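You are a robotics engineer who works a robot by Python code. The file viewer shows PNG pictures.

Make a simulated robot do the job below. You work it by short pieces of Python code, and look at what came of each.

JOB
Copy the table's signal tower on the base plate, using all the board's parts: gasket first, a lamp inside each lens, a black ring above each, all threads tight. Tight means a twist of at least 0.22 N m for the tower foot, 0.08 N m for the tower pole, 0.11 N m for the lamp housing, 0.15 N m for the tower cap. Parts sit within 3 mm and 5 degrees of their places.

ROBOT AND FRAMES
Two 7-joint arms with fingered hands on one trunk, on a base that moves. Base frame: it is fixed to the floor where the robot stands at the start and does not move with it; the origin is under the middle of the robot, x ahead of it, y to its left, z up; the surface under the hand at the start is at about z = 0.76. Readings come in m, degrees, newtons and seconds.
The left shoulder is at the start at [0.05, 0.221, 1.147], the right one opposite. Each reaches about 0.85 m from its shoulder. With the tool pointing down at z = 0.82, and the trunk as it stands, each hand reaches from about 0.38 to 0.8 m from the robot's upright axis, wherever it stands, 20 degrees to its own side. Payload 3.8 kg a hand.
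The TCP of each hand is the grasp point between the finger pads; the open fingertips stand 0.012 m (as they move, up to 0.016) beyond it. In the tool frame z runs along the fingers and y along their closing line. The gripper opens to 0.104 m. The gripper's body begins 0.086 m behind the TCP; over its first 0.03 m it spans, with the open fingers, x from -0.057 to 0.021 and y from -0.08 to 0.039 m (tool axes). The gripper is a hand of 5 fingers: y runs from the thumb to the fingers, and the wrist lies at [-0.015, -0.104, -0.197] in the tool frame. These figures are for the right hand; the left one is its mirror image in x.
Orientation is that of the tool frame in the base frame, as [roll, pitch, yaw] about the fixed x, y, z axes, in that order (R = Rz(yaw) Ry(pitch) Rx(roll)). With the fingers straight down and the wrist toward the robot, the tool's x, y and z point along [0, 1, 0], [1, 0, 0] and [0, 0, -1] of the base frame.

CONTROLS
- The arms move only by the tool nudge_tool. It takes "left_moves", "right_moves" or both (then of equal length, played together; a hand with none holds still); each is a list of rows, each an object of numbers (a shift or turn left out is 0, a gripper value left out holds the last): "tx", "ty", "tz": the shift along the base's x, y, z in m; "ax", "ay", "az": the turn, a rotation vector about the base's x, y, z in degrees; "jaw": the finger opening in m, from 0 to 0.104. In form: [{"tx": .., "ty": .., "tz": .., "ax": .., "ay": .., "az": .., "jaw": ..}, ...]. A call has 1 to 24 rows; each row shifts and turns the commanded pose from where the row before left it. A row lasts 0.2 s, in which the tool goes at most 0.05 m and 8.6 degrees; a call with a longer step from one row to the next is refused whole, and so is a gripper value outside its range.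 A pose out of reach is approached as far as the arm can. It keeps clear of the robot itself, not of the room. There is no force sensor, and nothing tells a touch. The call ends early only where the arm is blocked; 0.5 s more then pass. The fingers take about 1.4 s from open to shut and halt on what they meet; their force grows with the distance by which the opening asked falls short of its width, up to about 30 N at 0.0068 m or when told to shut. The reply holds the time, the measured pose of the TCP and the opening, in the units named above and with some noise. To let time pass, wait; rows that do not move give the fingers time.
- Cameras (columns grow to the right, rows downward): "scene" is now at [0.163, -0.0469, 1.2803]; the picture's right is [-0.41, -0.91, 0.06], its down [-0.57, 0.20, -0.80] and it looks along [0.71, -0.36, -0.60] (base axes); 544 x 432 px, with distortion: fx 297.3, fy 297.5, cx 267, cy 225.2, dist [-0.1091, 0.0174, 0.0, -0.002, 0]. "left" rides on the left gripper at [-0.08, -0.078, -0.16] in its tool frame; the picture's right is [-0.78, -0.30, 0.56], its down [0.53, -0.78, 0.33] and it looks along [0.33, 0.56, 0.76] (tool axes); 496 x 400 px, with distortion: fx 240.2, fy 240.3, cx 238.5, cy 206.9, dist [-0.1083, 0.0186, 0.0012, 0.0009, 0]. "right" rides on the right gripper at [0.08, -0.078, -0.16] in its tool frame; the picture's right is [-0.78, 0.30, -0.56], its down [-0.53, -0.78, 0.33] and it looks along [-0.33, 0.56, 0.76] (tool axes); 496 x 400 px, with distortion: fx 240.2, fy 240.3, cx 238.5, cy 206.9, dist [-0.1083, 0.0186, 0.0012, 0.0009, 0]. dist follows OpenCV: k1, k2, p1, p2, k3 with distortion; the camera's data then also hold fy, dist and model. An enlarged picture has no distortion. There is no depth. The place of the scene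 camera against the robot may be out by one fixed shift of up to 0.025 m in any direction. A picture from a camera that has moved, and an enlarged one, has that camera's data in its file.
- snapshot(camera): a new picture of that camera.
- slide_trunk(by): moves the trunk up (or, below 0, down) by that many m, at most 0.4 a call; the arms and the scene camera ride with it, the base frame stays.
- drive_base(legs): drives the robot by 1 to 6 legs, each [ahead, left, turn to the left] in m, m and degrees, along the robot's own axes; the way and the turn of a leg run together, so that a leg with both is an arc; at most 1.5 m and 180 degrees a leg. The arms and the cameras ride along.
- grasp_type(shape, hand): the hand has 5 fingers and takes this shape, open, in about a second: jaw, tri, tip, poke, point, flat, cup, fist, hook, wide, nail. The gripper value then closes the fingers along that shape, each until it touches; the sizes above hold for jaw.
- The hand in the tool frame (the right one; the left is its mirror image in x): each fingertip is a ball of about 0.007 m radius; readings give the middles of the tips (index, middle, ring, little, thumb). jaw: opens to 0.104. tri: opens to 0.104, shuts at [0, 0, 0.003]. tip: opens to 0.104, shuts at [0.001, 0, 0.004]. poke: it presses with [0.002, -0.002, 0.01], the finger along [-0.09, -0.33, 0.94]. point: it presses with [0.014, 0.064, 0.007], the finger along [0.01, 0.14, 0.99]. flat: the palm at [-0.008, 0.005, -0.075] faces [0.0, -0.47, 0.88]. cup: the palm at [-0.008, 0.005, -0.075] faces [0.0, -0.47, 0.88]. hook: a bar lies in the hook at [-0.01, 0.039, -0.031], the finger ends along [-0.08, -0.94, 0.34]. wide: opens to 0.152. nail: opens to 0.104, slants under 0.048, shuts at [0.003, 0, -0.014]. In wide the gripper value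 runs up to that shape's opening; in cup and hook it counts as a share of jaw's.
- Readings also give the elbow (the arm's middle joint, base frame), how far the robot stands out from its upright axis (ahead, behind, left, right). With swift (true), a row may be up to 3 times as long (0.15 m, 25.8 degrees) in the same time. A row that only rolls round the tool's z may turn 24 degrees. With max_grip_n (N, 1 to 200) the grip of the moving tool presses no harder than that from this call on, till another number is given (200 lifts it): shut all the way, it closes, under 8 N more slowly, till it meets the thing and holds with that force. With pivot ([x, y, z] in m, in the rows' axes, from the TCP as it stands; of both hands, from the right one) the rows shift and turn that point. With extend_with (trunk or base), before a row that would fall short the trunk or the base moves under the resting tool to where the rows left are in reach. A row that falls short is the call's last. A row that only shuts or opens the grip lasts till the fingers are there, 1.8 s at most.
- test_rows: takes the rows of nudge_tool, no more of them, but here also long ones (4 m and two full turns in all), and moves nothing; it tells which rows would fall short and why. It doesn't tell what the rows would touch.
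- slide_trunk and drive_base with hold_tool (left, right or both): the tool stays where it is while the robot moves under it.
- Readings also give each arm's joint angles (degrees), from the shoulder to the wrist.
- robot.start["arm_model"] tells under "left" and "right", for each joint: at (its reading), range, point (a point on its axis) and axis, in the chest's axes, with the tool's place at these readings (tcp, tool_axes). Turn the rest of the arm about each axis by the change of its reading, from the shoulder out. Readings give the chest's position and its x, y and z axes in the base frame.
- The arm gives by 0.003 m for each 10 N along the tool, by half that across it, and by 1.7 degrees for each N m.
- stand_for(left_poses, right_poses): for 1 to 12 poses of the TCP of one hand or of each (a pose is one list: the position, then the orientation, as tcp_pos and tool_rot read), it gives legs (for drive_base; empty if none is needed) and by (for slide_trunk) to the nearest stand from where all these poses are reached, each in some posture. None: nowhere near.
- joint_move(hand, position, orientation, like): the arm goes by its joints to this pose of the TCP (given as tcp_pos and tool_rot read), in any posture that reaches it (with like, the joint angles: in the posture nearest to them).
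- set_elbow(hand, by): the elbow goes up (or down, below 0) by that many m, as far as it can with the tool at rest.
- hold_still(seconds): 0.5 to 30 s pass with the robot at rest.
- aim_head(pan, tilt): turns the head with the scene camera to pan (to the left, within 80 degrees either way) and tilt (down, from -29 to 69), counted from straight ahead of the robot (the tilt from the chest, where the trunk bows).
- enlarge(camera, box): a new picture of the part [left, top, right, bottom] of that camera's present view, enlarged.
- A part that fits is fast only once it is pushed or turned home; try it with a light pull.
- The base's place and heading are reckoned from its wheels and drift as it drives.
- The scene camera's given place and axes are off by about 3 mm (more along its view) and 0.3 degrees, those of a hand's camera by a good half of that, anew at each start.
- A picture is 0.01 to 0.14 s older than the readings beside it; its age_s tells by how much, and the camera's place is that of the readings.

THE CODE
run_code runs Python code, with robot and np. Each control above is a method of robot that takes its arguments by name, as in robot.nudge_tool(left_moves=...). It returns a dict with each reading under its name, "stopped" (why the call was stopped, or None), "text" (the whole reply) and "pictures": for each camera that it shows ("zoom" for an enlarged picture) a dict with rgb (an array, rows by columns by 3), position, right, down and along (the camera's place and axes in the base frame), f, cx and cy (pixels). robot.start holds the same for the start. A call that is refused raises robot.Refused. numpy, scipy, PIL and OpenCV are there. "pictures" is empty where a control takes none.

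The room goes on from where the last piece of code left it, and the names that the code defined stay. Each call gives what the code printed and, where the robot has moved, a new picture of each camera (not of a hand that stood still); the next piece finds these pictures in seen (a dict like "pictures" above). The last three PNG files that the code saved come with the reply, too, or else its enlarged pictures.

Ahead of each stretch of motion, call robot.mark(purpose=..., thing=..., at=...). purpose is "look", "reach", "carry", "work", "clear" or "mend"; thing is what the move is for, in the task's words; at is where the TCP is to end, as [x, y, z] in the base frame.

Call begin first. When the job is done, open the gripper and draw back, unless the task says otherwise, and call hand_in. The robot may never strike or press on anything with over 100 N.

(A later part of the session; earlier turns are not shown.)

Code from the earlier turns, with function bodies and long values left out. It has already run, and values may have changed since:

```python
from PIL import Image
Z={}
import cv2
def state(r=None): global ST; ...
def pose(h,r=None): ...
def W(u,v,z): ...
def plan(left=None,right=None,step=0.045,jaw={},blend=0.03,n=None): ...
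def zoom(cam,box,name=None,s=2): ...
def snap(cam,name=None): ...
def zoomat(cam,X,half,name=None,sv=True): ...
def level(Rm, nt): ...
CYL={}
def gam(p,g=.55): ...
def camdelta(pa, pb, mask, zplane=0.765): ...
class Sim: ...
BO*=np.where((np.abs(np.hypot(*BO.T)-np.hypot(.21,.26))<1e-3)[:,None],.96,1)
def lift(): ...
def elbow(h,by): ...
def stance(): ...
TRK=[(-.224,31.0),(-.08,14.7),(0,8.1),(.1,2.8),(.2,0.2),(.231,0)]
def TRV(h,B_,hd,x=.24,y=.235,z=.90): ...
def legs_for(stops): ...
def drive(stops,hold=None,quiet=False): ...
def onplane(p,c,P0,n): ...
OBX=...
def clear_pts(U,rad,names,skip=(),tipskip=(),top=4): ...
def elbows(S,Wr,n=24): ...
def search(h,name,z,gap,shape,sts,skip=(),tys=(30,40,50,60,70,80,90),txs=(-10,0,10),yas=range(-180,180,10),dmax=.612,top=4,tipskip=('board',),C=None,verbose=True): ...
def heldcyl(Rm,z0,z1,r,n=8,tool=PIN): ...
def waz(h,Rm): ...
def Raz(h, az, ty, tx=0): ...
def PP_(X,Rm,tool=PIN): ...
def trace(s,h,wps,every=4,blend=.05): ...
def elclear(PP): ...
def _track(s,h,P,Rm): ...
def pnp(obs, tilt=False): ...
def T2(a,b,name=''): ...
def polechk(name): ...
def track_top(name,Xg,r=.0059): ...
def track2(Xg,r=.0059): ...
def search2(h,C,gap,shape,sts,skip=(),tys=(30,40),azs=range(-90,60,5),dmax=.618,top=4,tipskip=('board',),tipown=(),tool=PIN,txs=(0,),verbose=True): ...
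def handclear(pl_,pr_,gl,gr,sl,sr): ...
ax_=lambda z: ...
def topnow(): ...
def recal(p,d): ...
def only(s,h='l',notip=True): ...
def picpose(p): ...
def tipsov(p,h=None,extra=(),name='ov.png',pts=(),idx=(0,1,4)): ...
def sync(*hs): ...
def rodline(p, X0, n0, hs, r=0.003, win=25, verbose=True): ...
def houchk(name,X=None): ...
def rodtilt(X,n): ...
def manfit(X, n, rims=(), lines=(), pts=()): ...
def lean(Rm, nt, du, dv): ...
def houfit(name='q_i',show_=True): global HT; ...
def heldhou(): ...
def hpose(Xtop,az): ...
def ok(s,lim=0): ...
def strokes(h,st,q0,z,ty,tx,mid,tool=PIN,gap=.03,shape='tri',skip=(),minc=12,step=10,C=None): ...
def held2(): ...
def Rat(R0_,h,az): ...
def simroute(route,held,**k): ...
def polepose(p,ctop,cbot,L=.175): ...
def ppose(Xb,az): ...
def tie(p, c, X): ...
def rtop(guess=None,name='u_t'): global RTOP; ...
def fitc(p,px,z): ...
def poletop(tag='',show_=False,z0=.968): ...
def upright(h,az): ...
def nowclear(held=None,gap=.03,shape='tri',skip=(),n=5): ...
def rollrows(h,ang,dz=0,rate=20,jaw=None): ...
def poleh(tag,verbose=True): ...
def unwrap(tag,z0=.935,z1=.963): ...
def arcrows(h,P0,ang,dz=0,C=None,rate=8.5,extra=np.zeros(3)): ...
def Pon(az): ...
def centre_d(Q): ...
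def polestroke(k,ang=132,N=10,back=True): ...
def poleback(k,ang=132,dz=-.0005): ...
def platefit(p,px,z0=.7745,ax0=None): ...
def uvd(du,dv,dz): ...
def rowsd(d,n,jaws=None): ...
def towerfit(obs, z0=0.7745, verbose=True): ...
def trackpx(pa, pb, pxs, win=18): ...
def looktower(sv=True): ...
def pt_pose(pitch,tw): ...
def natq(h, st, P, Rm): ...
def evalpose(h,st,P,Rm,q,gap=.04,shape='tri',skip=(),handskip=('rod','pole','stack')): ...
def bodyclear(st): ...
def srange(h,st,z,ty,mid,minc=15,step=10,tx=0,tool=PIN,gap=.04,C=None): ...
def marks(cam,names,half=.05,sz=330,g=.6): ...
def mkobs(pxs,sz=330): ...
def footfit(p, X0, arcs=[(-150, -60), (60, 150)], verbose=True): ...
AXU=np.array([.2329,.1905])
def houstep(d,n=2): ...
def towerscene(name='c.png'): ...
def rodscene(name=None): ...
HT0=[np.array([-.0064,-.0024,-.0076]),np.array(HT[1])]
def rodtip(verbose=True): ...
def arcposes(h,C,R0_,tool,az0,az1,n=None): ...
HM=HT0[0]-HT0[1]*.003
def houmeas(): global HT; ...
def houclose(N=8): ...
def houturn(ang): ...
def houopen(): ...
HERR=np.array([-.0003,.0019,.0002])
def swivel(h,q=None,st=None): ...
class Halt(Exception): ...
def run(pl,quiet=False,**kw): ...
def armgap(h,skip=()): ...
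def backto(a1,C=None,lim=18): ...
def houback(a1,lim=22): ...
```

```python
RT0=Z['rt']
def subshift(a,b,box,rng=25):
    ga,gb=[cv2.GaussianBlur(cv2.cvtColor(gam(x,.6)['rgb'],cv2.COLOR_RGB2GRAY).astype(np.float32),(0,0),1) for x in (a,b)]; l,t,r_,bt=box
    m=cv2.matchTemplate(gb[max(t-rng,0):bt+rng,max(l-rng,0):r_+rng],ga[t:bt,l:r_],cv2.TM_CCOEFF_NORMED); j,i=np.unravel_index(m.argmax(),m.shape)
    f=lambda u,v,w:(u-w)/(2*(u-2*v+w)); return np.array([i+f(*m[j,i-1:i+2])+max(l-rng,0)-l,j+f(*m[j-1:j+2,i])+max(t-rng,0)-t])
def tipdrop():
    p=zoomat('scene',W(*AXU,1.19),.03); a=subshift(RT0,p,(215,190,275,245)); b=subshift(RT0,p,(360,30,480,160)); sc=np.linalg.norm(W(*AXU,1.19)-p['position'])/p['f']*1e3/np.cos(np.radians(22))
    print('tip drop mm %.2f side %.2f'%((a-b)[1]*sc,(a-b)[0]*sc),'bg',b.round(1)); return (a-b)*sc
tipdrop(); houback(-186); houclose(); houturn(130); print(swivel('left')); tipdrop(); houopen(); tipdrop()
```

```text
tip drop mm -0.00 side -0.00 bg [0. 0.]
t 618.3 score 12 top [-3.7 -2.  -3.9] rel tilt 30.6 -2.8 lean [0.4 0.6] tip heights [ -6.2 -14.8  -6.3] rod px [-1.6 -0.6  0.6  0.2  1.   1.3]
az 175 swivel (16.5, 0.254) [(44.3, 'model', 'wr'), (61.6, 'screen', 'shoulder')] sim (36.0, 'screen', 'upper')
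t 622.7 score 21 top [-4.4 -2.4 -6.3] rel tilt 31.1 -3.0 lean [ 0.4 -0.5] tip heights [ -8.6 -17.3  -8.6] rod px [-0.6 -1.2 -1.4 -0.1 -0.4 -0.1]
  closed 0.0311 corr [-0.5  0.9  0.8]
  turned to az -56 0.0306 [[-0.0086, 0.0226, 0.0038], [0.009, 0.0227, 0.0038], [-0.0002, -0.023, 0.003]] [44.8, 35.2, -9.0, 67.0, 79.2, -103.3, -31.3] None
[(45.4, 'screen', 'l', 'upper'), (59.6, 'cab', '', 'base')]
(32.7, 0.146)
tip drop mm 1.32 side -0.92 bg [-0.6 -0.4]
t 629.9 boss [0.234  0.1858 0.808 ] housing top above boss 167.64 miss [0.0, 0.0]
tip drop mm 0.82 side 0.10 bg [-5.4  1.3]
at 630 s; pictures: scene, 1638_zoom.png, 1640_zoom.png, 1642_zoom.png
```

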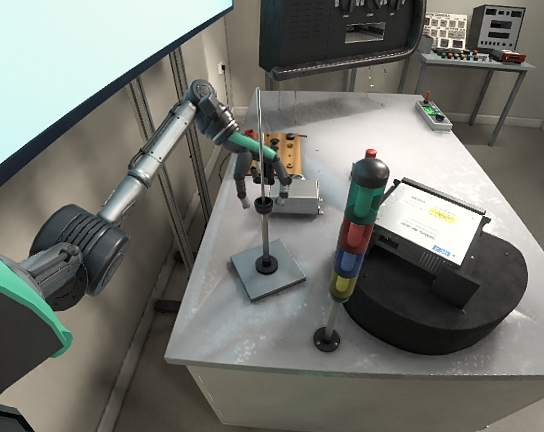

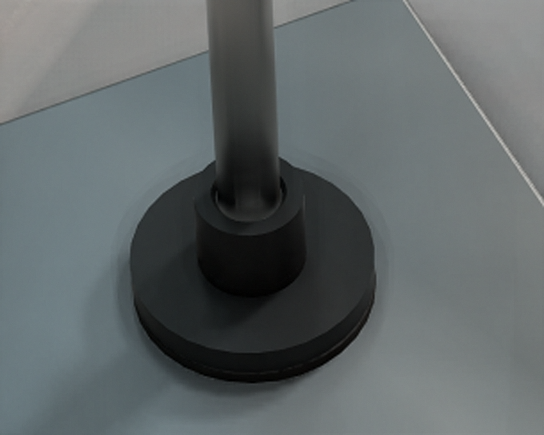

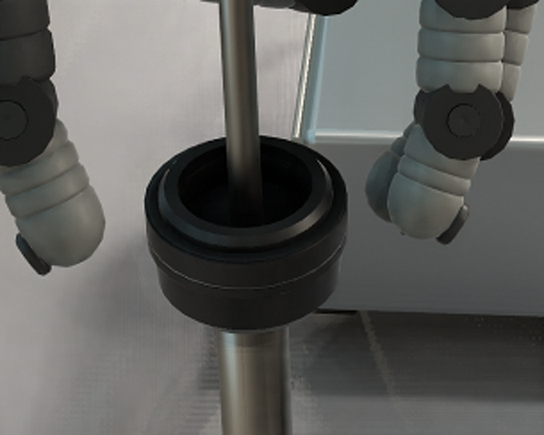

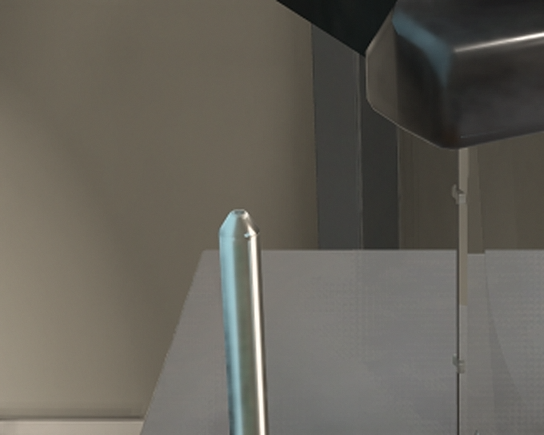

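```python
houback(-186); houclose(12)
def fingerpic(name):
    p=zoom('left',[185,190,305,310]); Z[name]=p; return p
def tw(ang,dz=None):
    sync('left'); P,Rm=pose('left'); r=run(arcrows('left',P,-ang,-.0015*ang/360 if dz is None else dz,P+Rm@(HM+HERR)),quiet=True); sync('left')
    print('az %.0f'%waz('left',pose('left')[1]),r['left_finger_gap'],(np.array(r['left_fingertips'])[[0,1,4]]*1e3).round(1).tolist(),armgap('left')[0]); tipdrop()
f0=fingerpic('f0'); tw(85); f1=fingerpic('f1'); rodtip()
Image.fromarray(np.hstack([gam(f,.5)['rgb'] for f in (f0,f1)])).save('a.png')
```

```text
t 629.9 score 6 top [-3.6 -1.7 -4.7] rel tilt 30.8 -2.9 lean [0.3 0.6] tip heights [ -6.8 -14.9  -6.9] rod px [-4.8 -0.5  0.6 -6.2  2.2  1.3]
az 174 swivel (19.6, 0.254) [(44.3, 'model', 'wr'), (61.6, 'screen', 'shoulder')] sim (32.1, 'screen', 'upper')
t 634.0 score 20 top [-4.5 -2.5 -5. ] rel tilt 31.0 -3.0 lean [ 0.6 -0.6] tip heights [ -7.7 -15.8  -8.7] rod px [-1.  -1.4 -0.7 -0.4 -1.  -0.3]
  closed 0.0318 corr [-0.4  0.2 -0.2]
az -101 0.0299 [[-7.8, 21.3, 4.0], [9.2, 21.7, 4.7], [-0.1, -23.4, 3.4]] (31.0, 'screen', 'upper')
tip drop mm 0.96 side 1.17 bg [-4.1 -8.9]
t 638.3 boss [0.2341 0.1857 0.808 ] housing top above boss 167.54 miss [0.2, 0.2]
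at 638 s; pictures: scene, left, a.png
```

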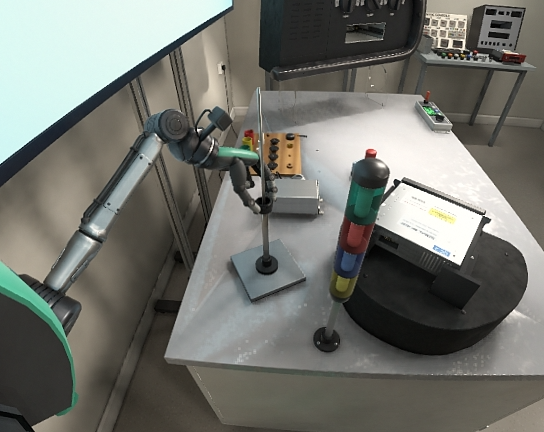

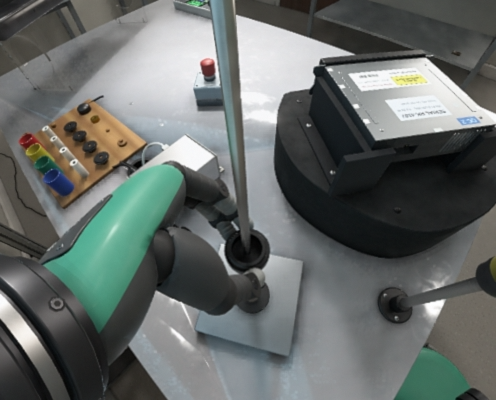

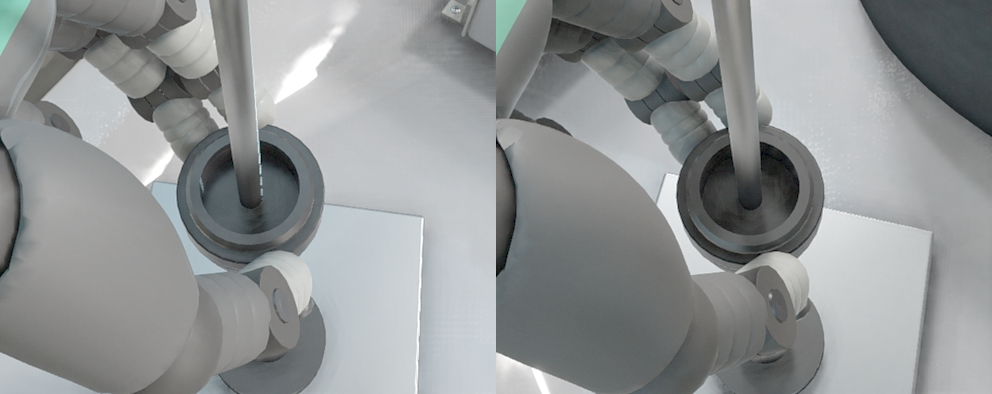

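```python
def plateyaw():
    p=zoomat('scene',W(*AXU,.775),.11); return p
PY0=plateyaw()
tw(22); f2=fingerpic('f2'); rodtip()
Image.fromarray(np.hstack([gam(f,.5)['rgb'] for f in (f1,f2)])).resize((1488,592)).save('a.png')
```

```text
az -79 0.0288 [[-8.8, 23.0, 4.3], [9.2, 21.7, 4.7], [-0.7, -22.2, 3.3]] (31.8, 'screen', 'upper')
tip drop mm 1.79 side -0.31 bg [-0.2  0.5]
t 640.1 boss [0.2341 0.1857 0.808 ] housing top above boss 166.97 miss [0.0, 0.0]
at 640 s; pictures: scene, left, a.png
```

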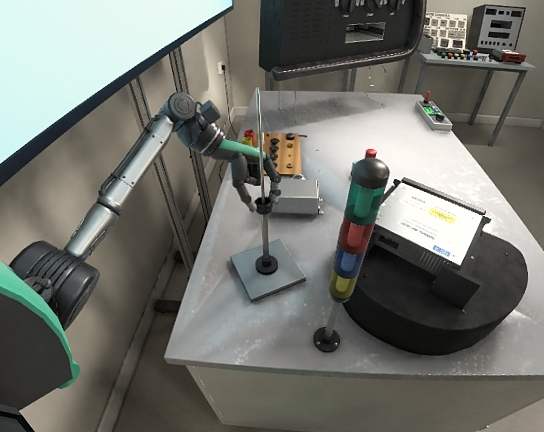

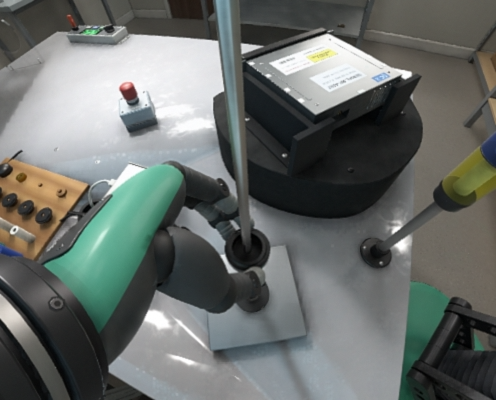

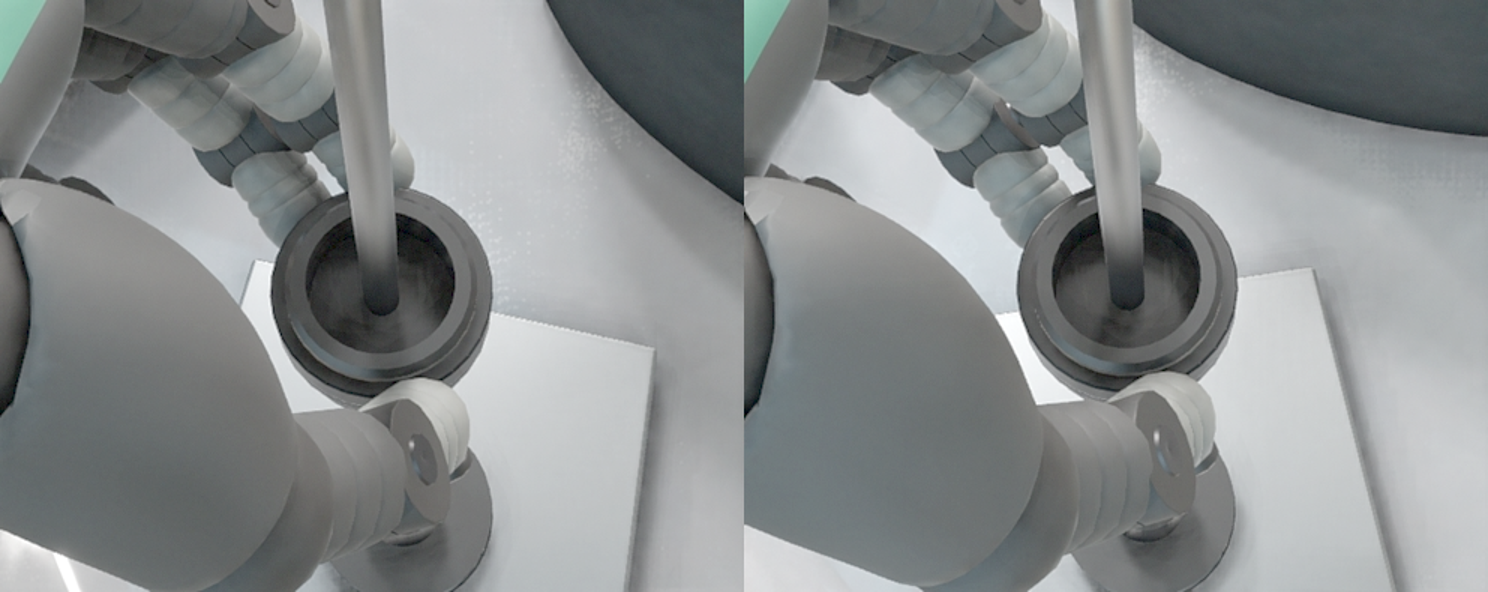

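```python
tw(25); f3=fingerpic('f3'); rodtip()
Image.fromarray(np.hstack([gam(f,.5)['rgb'] for f in (f2,f3)])).resize((1488,592)).save('a.png')
```

```text
az -54 0.0288 [[-8.8, 23.0, 4.3], [10.6, 22.4, 3.9], [-0.7, -22.2, 3.3]] (43.9, 'screen', 'upper')
tip drop mm 2.01 side -0.97 bg [-0.5 -0.1]
t 641.4 boss [0.2341 0.1856 0.808 ] housing top above boss 166.84 miss [0.1, 0.1]
at 641 s; pictures: scene, left, a.png
```

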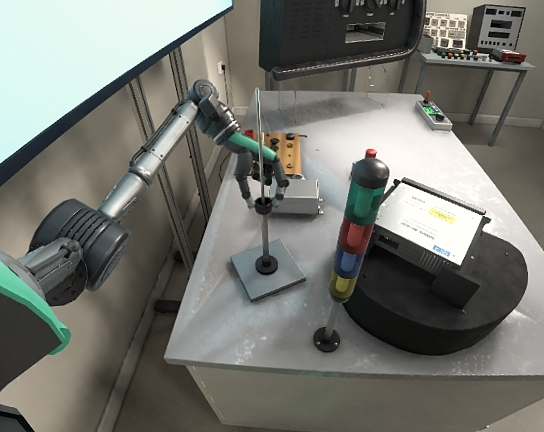

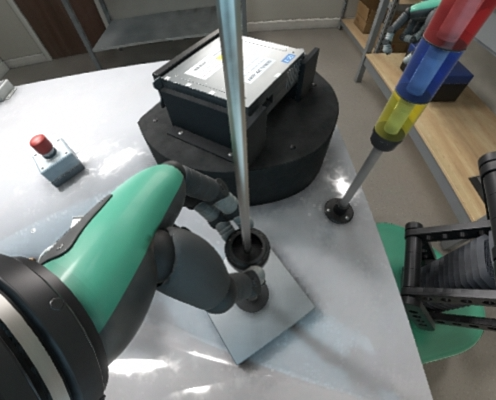

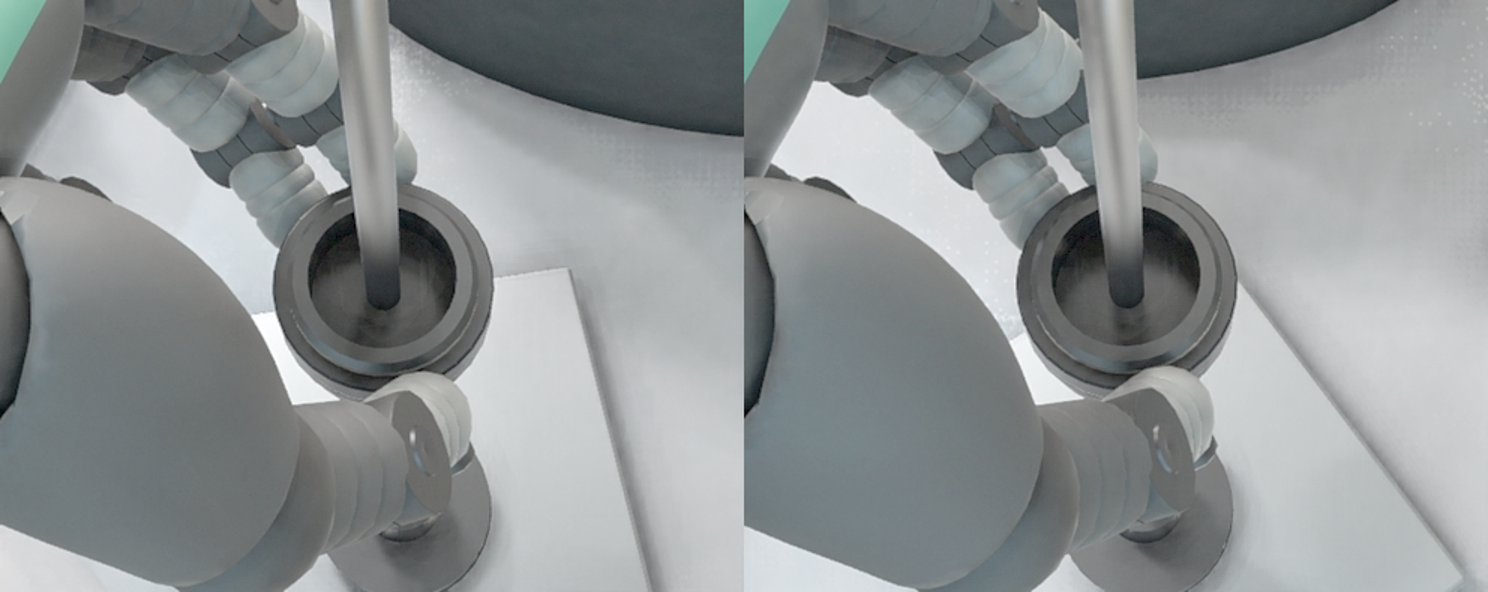

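```python
tw(15); f4=fingerpic('f4'); rodtip(); print(swivel('left'))
Image.fromarray(np.hstack([gam(f,.5)['rgb'] for f in (f3,f4)])).resize((1488,592)).save('a.png')
PY1=plateyaw(); Image.fromarray(np.hstack([gam(f,.5)['rgb'] for f in (PY0,PY1)])).save('b.png')
```

```text
az -39 0.029 [[-7.9, 21.6, 4.0], [9.9, 21.5, 2.9], [-0.7, -22.2, 3.3]] (40.9, 'screen', 'elbow')
tip drop mm 2.52 side -1.35 bg [  3.9 -10.8]
t 642.6 boss [0.234  0.1857 0.808 ] housing top above boss 166.71 miss [0.2, 0.2]
(37.0, 0.109)
at 643 s; pictures: scene, left, a.png, b.png
```

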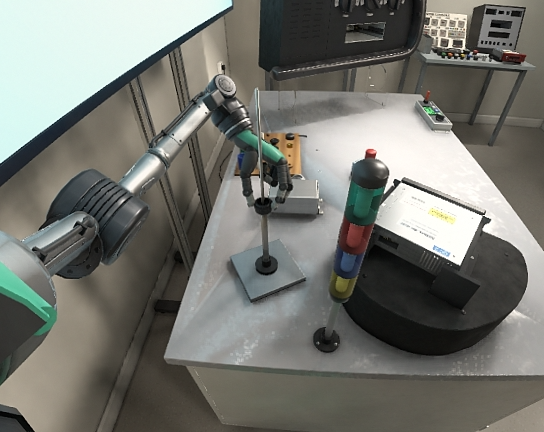

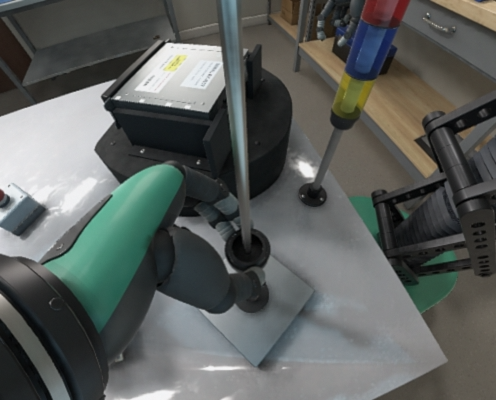

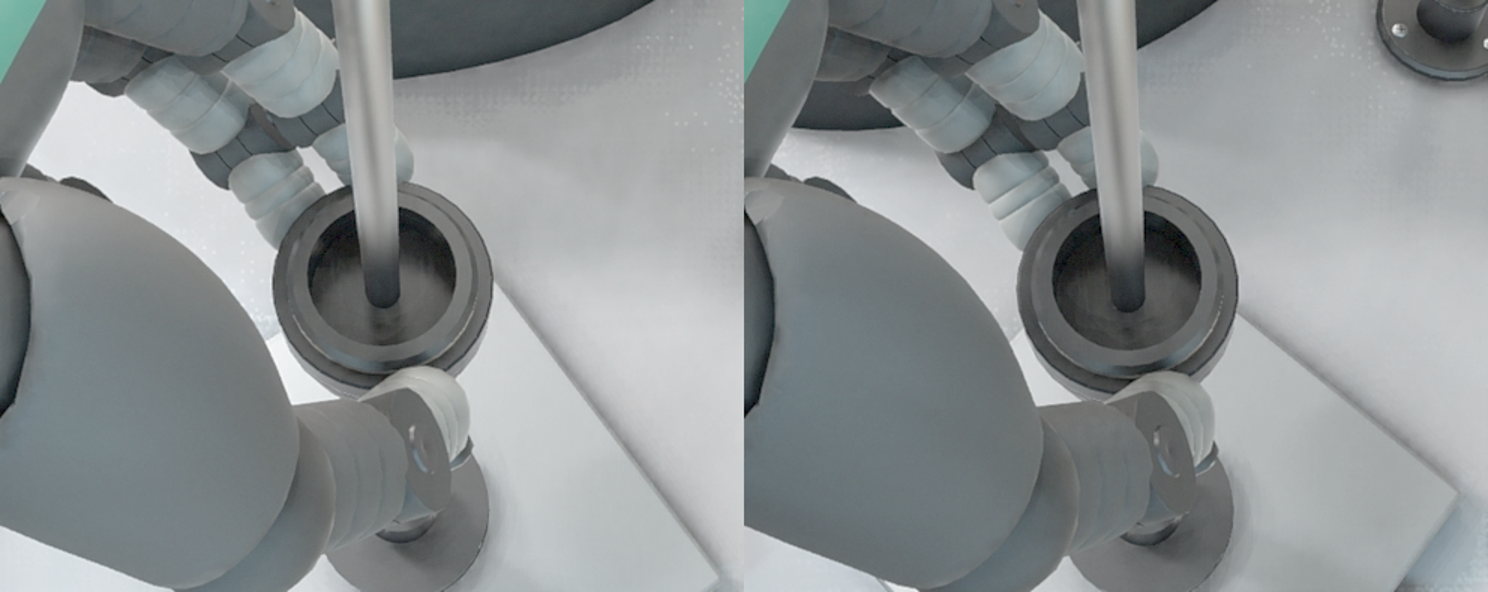

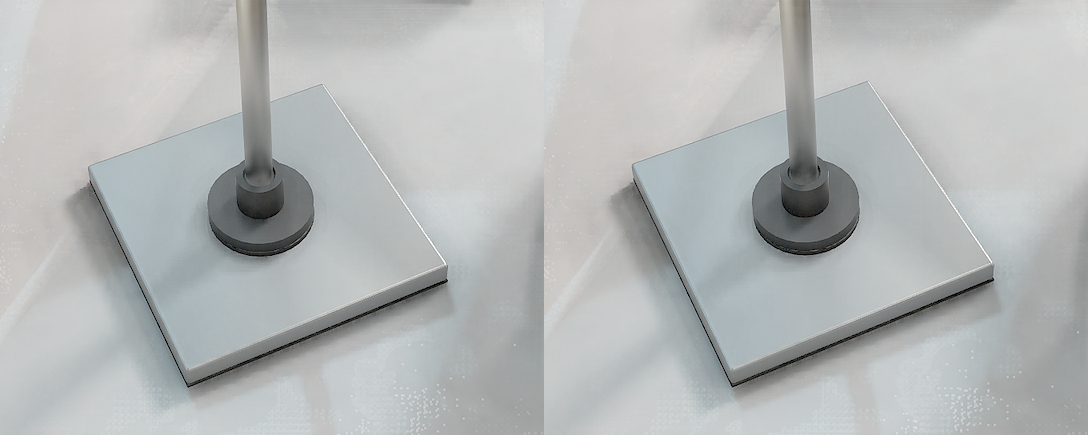

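```python
MASKL=np.zeros((400,496),np.uint8); MASKL[20:395,290:490]=255; MASKL[20:150,5:200]=255
pa=snap('left'); houopen(); tipdrop(); pb=snap('left'); camdelta(pb,pa,MASKL)
fo=fingerpic('fo'); Image.fromarray(np.hstack([gam(f,.5)['rgb'] for f in (f4,fo)])).resize((1488,592)).save('a.png')
```

```text
t 644.3 boss [0.2341 0.1857 0.808 ] housing top above boss 167.07 miss [0.0, 0.0]
tip drop mm 1.70 side 0.18 bg [-4.9 -8.1]
camera turned (deg, base xyz) [-0.022  0.05   0.219] n 116 mad 0.09
at 644 s; pictures: scene, left, a.png
```

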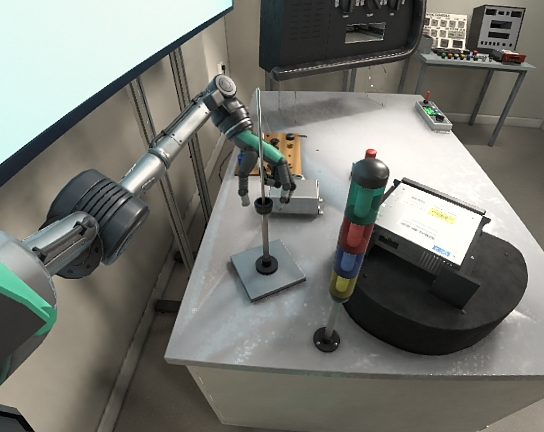

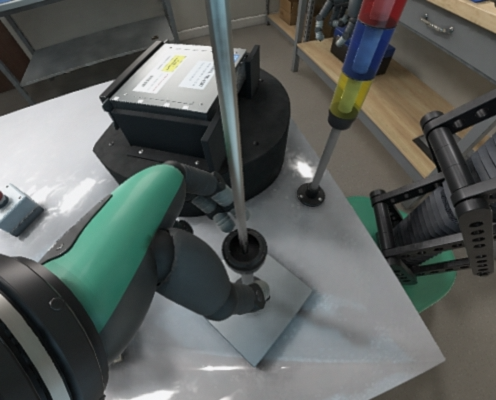

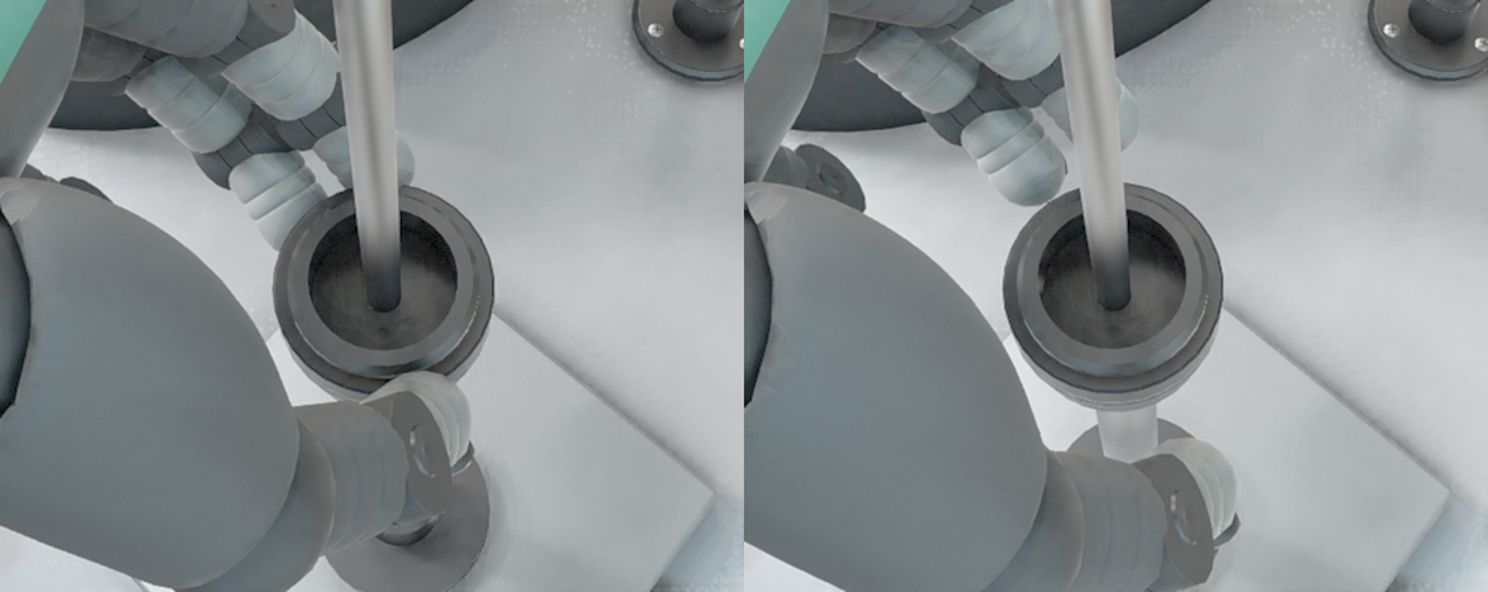

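```python
houback(-75)
if swivel('left')[0]>36: elbow('left',-.03); print(swivel('left'))
houback(-165); houclose(12); g0=fingerpic('g0'); tw(40); g1=fingerpic('g1')
Image.fromarray(np.hstack([gam(f,.5)['rgb'] for f in (g0,g1)])).resize((1488,592)).save('a.png')
```

```text
t 644.3 score 22 top [-4.2 -1.  -6. ] rel tilt 31.0 -3.1 lean [-0.1  0.4] tip heights [ -7.8 -17.3  -7.5] rod px [-0.7 -0.3 -0.2 -0.1 -0.1 -0.2]
az -75 swivel (41.7, 0.181) [(22.4, 'screen', 'upper'), (88.8, 'rod', 'wr')] sim (24.7, 'screen', 'upper')
left [32.5, 33.6, 2.8, 82.3, 71.8, -96.2, -14.3] [-0.0291 -0.0297  1.0298] None
(28.1, 0.181)
t 647.6 score 13 top [-5.4 -3.3 -4.9] rel tilt 30.5 -3.0 lean [0.4 0.4] tip heights [ -7.5 -17.   -7.4] rod px [ 0.5 -1.2 -0.3 -0.9  0.1  2.3]
az -165 swivel (15.8, 0.26) [(61.6, 'screen', 'shoulder'), (89.7, 'rod', 'wr')] sim (43.8, 'screen', 'upper')
t 650.9 score 23 top [-4.7 -3.  -4.2] rel tilt 31.0 -3.1 lean [ 0.6 -0.5] tip heights [ -6.5 -16.1  -6.4] rod px [ 0.5 -1.5 -0.5 -0.4  0.1  0.5]
  closed 0.0313 corr [-0.8 -0.3 -0.7]
az -125 0.0292 [[-9.4, 22.1, 3.4], [9.0, 21.7, 3.6], [-2.1, -22.9, 2.9]] (57.7, 'screen', 'upper')
tip drop mm 1.19 side -1.21 bg [ 4.4 -4.6]
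at 655 s; pictures: scene, left, a.png
```

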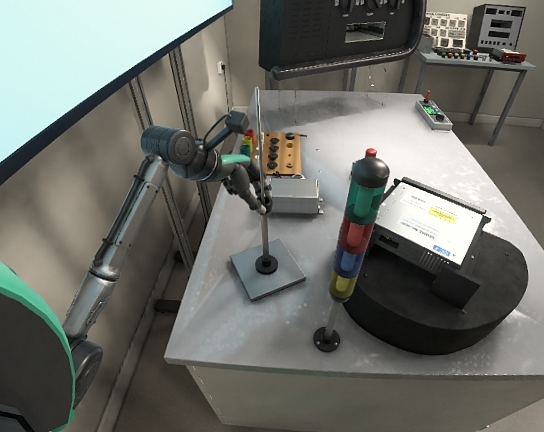

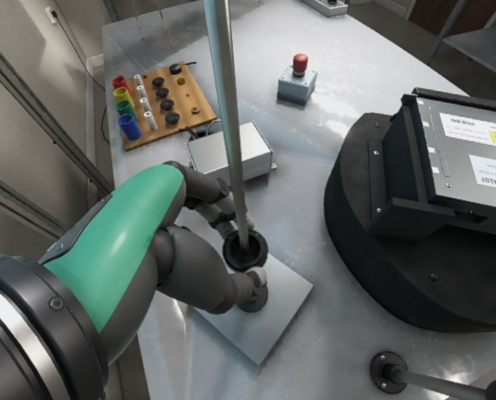

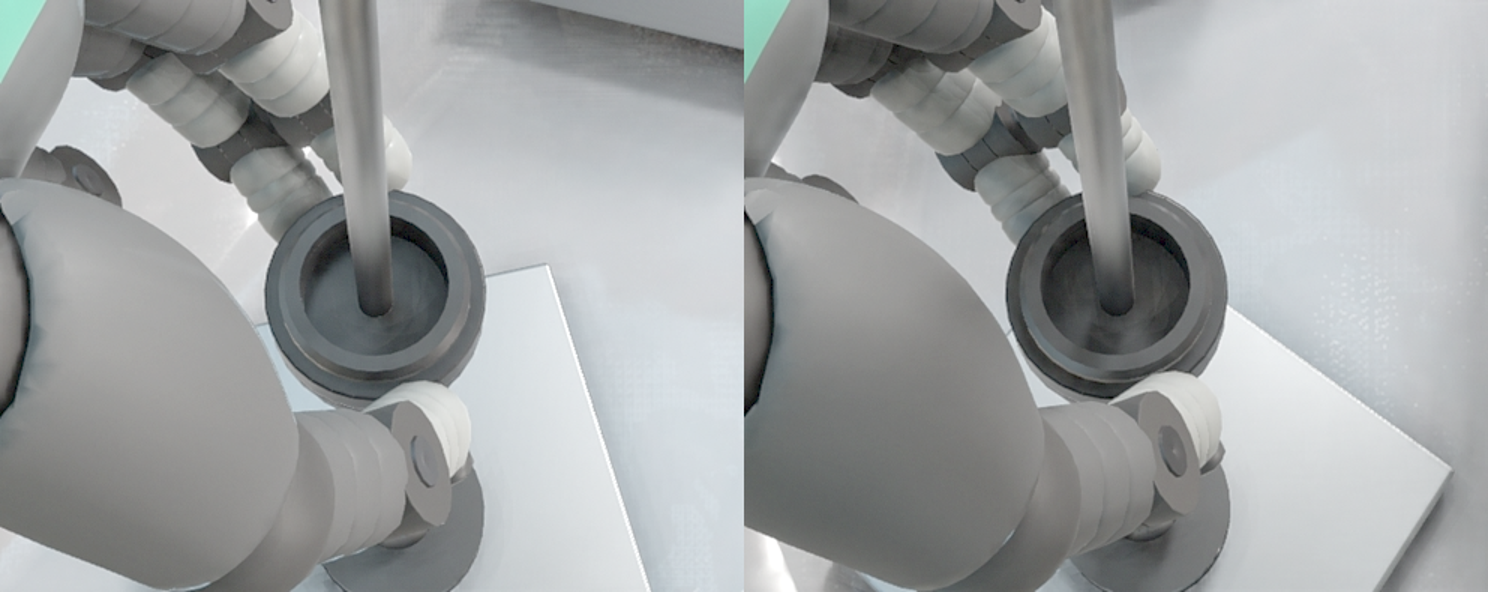

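```python
tw(20); g2=fingerpic('g2'); rodtip()
Image.fromarray(np.hstack([gam(f,.5)['rgb'] for f in (g1,g2)])).resize((1488,592)).save('a.png')
PY1=plateyaw(); Image.fromarray(np.hstack([gam(f,.5)['rgb'] for f in (PY0,PY1)])).save('b.png')
```

```text
az -106 0.0271 [[-8.6, 22.1, 3.7], [9.7, 20.0, 3.4], [4.1, -21.4, 2.8]] (46.7, 'screen', 'upper')
tip drop mm 2.16 side 3.33 bg [-7.9 -5.4]
t 656.0 boss [0.2342 0.1858 0.808 ] housing top above boss 166.09 miss [0.5, 0.5]
at 656 s; pictures: scene, left, a.png, b.png
```

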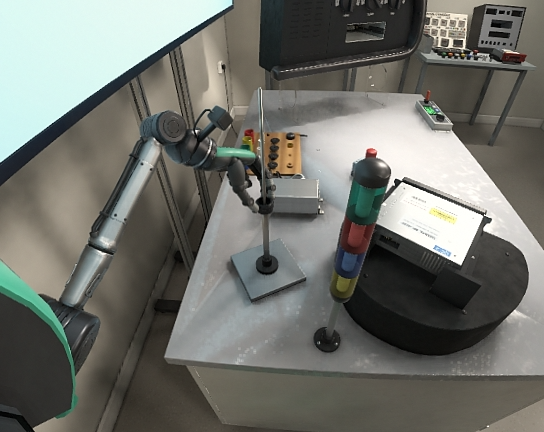

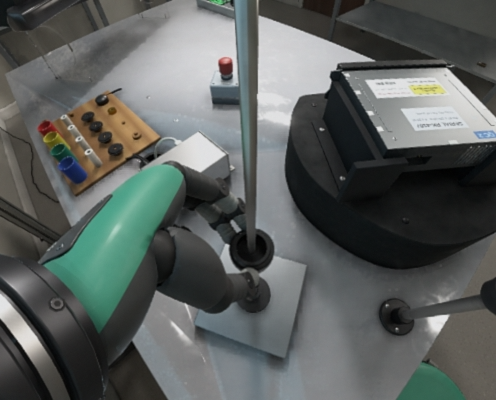

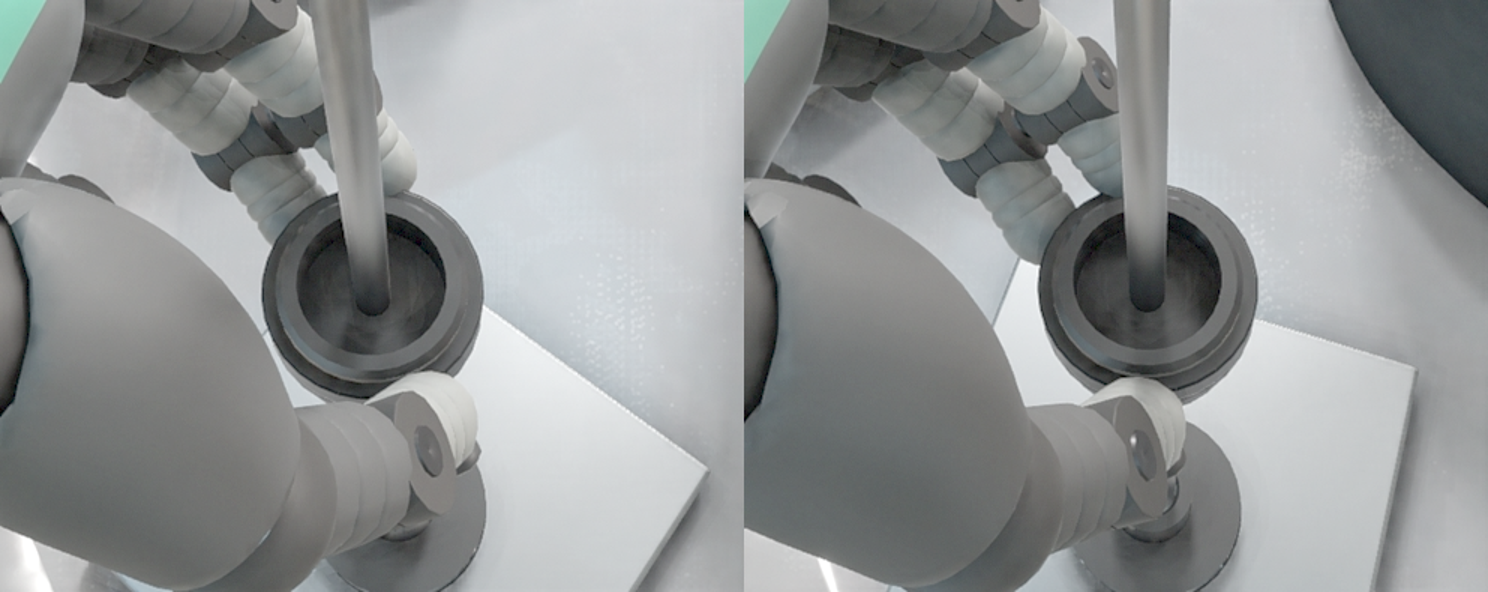

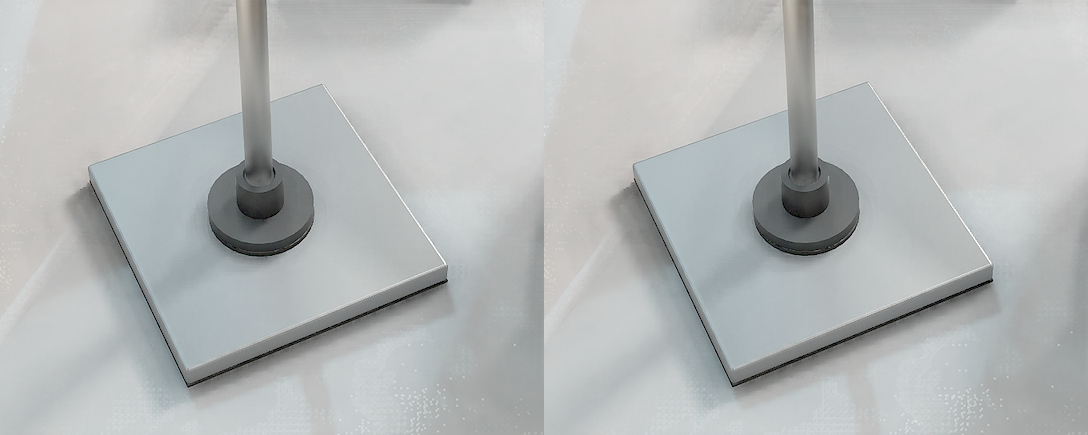

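```python
MASKS=np.zeros((432,544),np.uint8); MASKS[95:375,290:540]=255; MASKS[150:330,335:400]=0
def release_torque(h,jaw,mask):
    pa=snap(h); sa=snap('scene'); state(robot.nudge_tool(**{h+'_moves':[dict(jaw=jaw)]})); pb=snap(h); sb=snap('scene')
    a=camdelta(pb,pa,mask)
    ga,gb=[cv2.cvtColor(p['rgb'],cv2.COLOR_RGB2GRAY) for p in (sb,sa)]; pts=cv2.goodFeaturesToTrack(ga,200,.02,6,mask=MASKS); q2,st_,er=cv2.calcOpticalFlowPyrLK(ga,gb,pts,None,winSize=(21,21)); d=np.median((q2-pts)[st_[:,0]==1,0],0)
    print('scene shift px',d.round(2),'= body yaw about %.3f deg'%np.degrees(d[0]/297*.85),' twist about %.2f N m'%((a[2]-np.degrees(d[0]/297*.85))/1.7))
release_torque('left',.05,MASKL); rodtip(); tipdrop(); X,n=houmeas()
```

```text
camera turned (deg, base xyz) [-0.106 -0.306  0.471] n 35 mad 0.12
scene shift px [0.43 0.13] = body yaw about 0.071 deg  twist about 0.24 N m
t 658.3 boss [0.2339 0.1858 0.808 ] housing top above boss 167.11 miss [0.0, 0.0]
tip drop mm 1.11 side 0.04 bg [ 0.1 -1.9]
t 658.3 score 15 top [-4.5 -1.1 -6.1] rel tilt 30.6 -3.2 lean [0.5 0.1] tip heights [ -8.4 -16.5  -8.8] rod px [ 0.2 -7.5  0.6  0.6  1.1  1.2]
at 658 s; pictures: scene, left, 1773_zoom.png, 1775_zoom.png, 1779_zoom.png
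```

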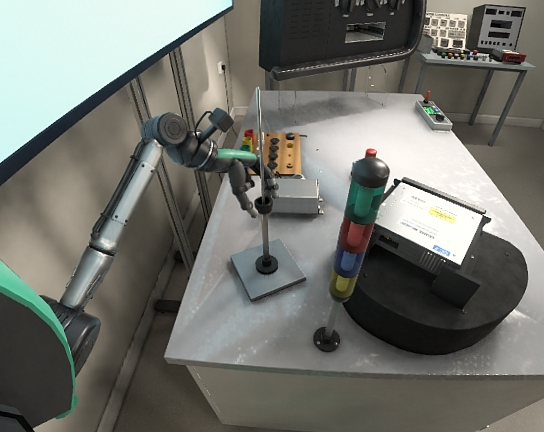

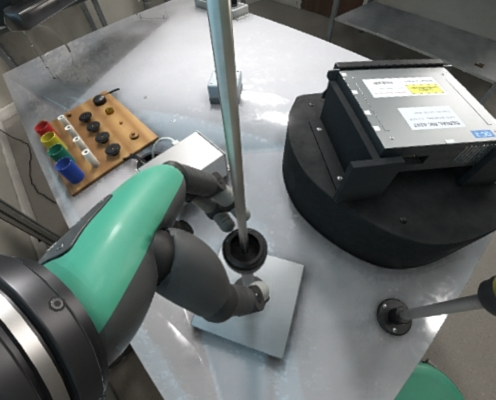

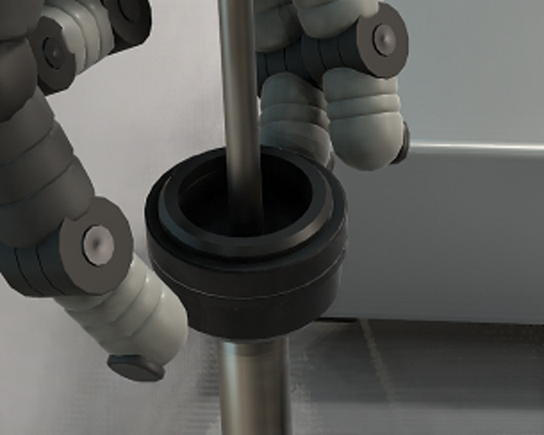

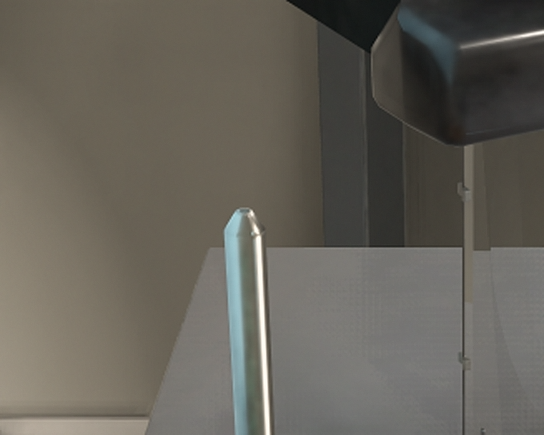

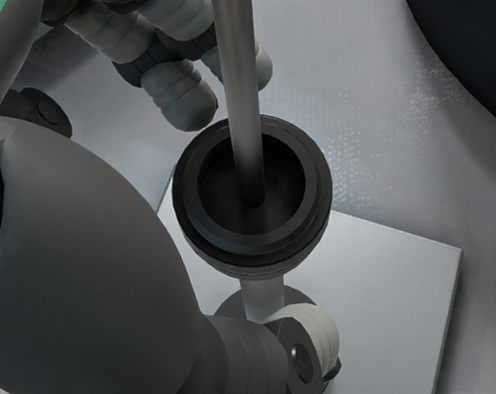

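```python
CYL['housing']=(*AXU,.0185,.952,.976)
print({k:np.round(v,3).tolist() for k,v in CYL.items()}); print(BO.round(2).tolist()); print(TRK); print(OBX)
```

```text
{'blue': [0.669, 0.068, 0.018, 0.772, 0.824], 'green': [0.729, 0.068, 0.018, 0.772, 0.824], 'yellow': [0.789, 0.068, 0.018, 0.772, 0.824], 'red': [0.852, 0.066, 0.018, 0.772, 0.824], 'lamp1': [0.67, 0.117, 0.009, 0.772, 0.817], 'ring1': [0.672, 0.167, 0.019, 0.772, 0.788], 'lamp2': [0.73, 0.117, 0.009, 0.772, 0.817], 'ring2': [0.731, 0.167, 0.019, 0.772, 0.788], 'lamp3': [0.789, 0.118, 0.009, 0.772, 0.817], 'ring3': [0.791, 0.167, 0.019, 0.772, 0.788], 'lamp4': [0.852, 0.115, 0.009, 0.772, 0.817], 'ring4': [0.854, 0.164, 0.019, 0.772, 0.788], 'gped': [0.681, 0.228, 0.009, 0.772, 0.784], 'brass': [0.826, 0.227, 0.012, 0.772, 0.781], 'cap': [0.887, 0.229, 0.019, 0.772, 0.795], 'polesock': [0.915, 0.059, 0.012, 0.772, 0.803], 'model': [0.059, 0.324, 0.021, 0.76, 1.185], 'postA': [0.52, -0.165, 0.035, 0.0, 1.5], 'postB': [0.89, -0.19, 0.035, 0.0, 1.5], 'estop': [0.68, 0.49, 0.05, 0.76, 0.85], 'newfoot': [0.235, 0.186, 0.012, 0.776, 0.809], 'newfl': [0.235, 0.186, 0.027, 0.776, 0.787], 'fped': [0.754, 0.228, 0.005, 0.772, 0.782], 'peg': [0.915, 0.129, 0.006, 0.772, 0.784], 'pole': [0.233, 0.19, 0.007, 0.8, 0.966], 'rod': [0.233, 0.19, 0.003, 0.97, 1.2], 'housing': [0.233, 0.19, 0.018, 0.952, 0.976]}
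[[0.24, 0.0], [0.24, 0.12], [0.23, 0.21], [0.2, 0.25], [0.18, 0.31], [0.15, 0.32], [0.07, 0.29], [0.0, 0.28], [-0.06, 0.25], [0.24, 0.0], [0.24, -0.12], [0.23, -0.21], [0.2, -0.25], [0.18, -0.31], [0.15, -0.32], [0.07, -0.29], [0.0, -0.28], [-0.06, -0.25], [-0.12, 0.21], [-0.22, 0.14], [-0.29, 0.1], [-0.32, 0.05], [-0.36, 0.0], [-0.35, -0.03], [-0.28, -0.08], [-0.25, -0.14], [-0.19, -0.18], [-0.12, 0.21], [-0.01, 0.26], [0.06, 0.3], [0.12, 0.3], [0.18, 0.31], [0.2, 0.29], [0.22, 0.2], [0.24, 0.14], [0.25, 0.07], [-0.12, -0.21], [-0.01, -0.26], [0.06, -0.3], [0.12, -0.3], [0.18, -0.31], [0.2, -0.29], [0.22, -0.2], [0.24, -0.14], [0.25, -0.07], [-0.12, -0.21], [-0.22, -0.14], [-0.29, -0.1], [-0.32, -0.05], [-0.36, -0.0], [-0.35, 0.03], [-0.28, 0.08], [-0.25, 0.14], [-0.19, 0.18], [-0.38, 0.0], [-0.37, 0.07], [-0.37, -0.07]]
[(-0.224, 31.0), (-0.08, 14.7), (0, 8.1), (0.1, 2.8), (0.2, 0.2), (0.231, 0)]
{'dash': (array([1.19, 0.07]), (-0.29, 0.015), (-0.015, 0.72), (0.972, 1.45)), 'acrL': (array([1.228, 0.155]), (-0.195, 0.005), (-0.008, 0.012), (0.76, 1.0)), 'acrR': (array([1.44 , 0.615]), (-0.195, 0.005), (-0.012, 0.012), (0.76, 1.0)), 'hood': (array([1.19, 0.07]), (-0.29, -0.15), (-0.028, 0.72), (0.965, 1.45))}
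at 658 s; pictures: none, as the robot has not moved
```

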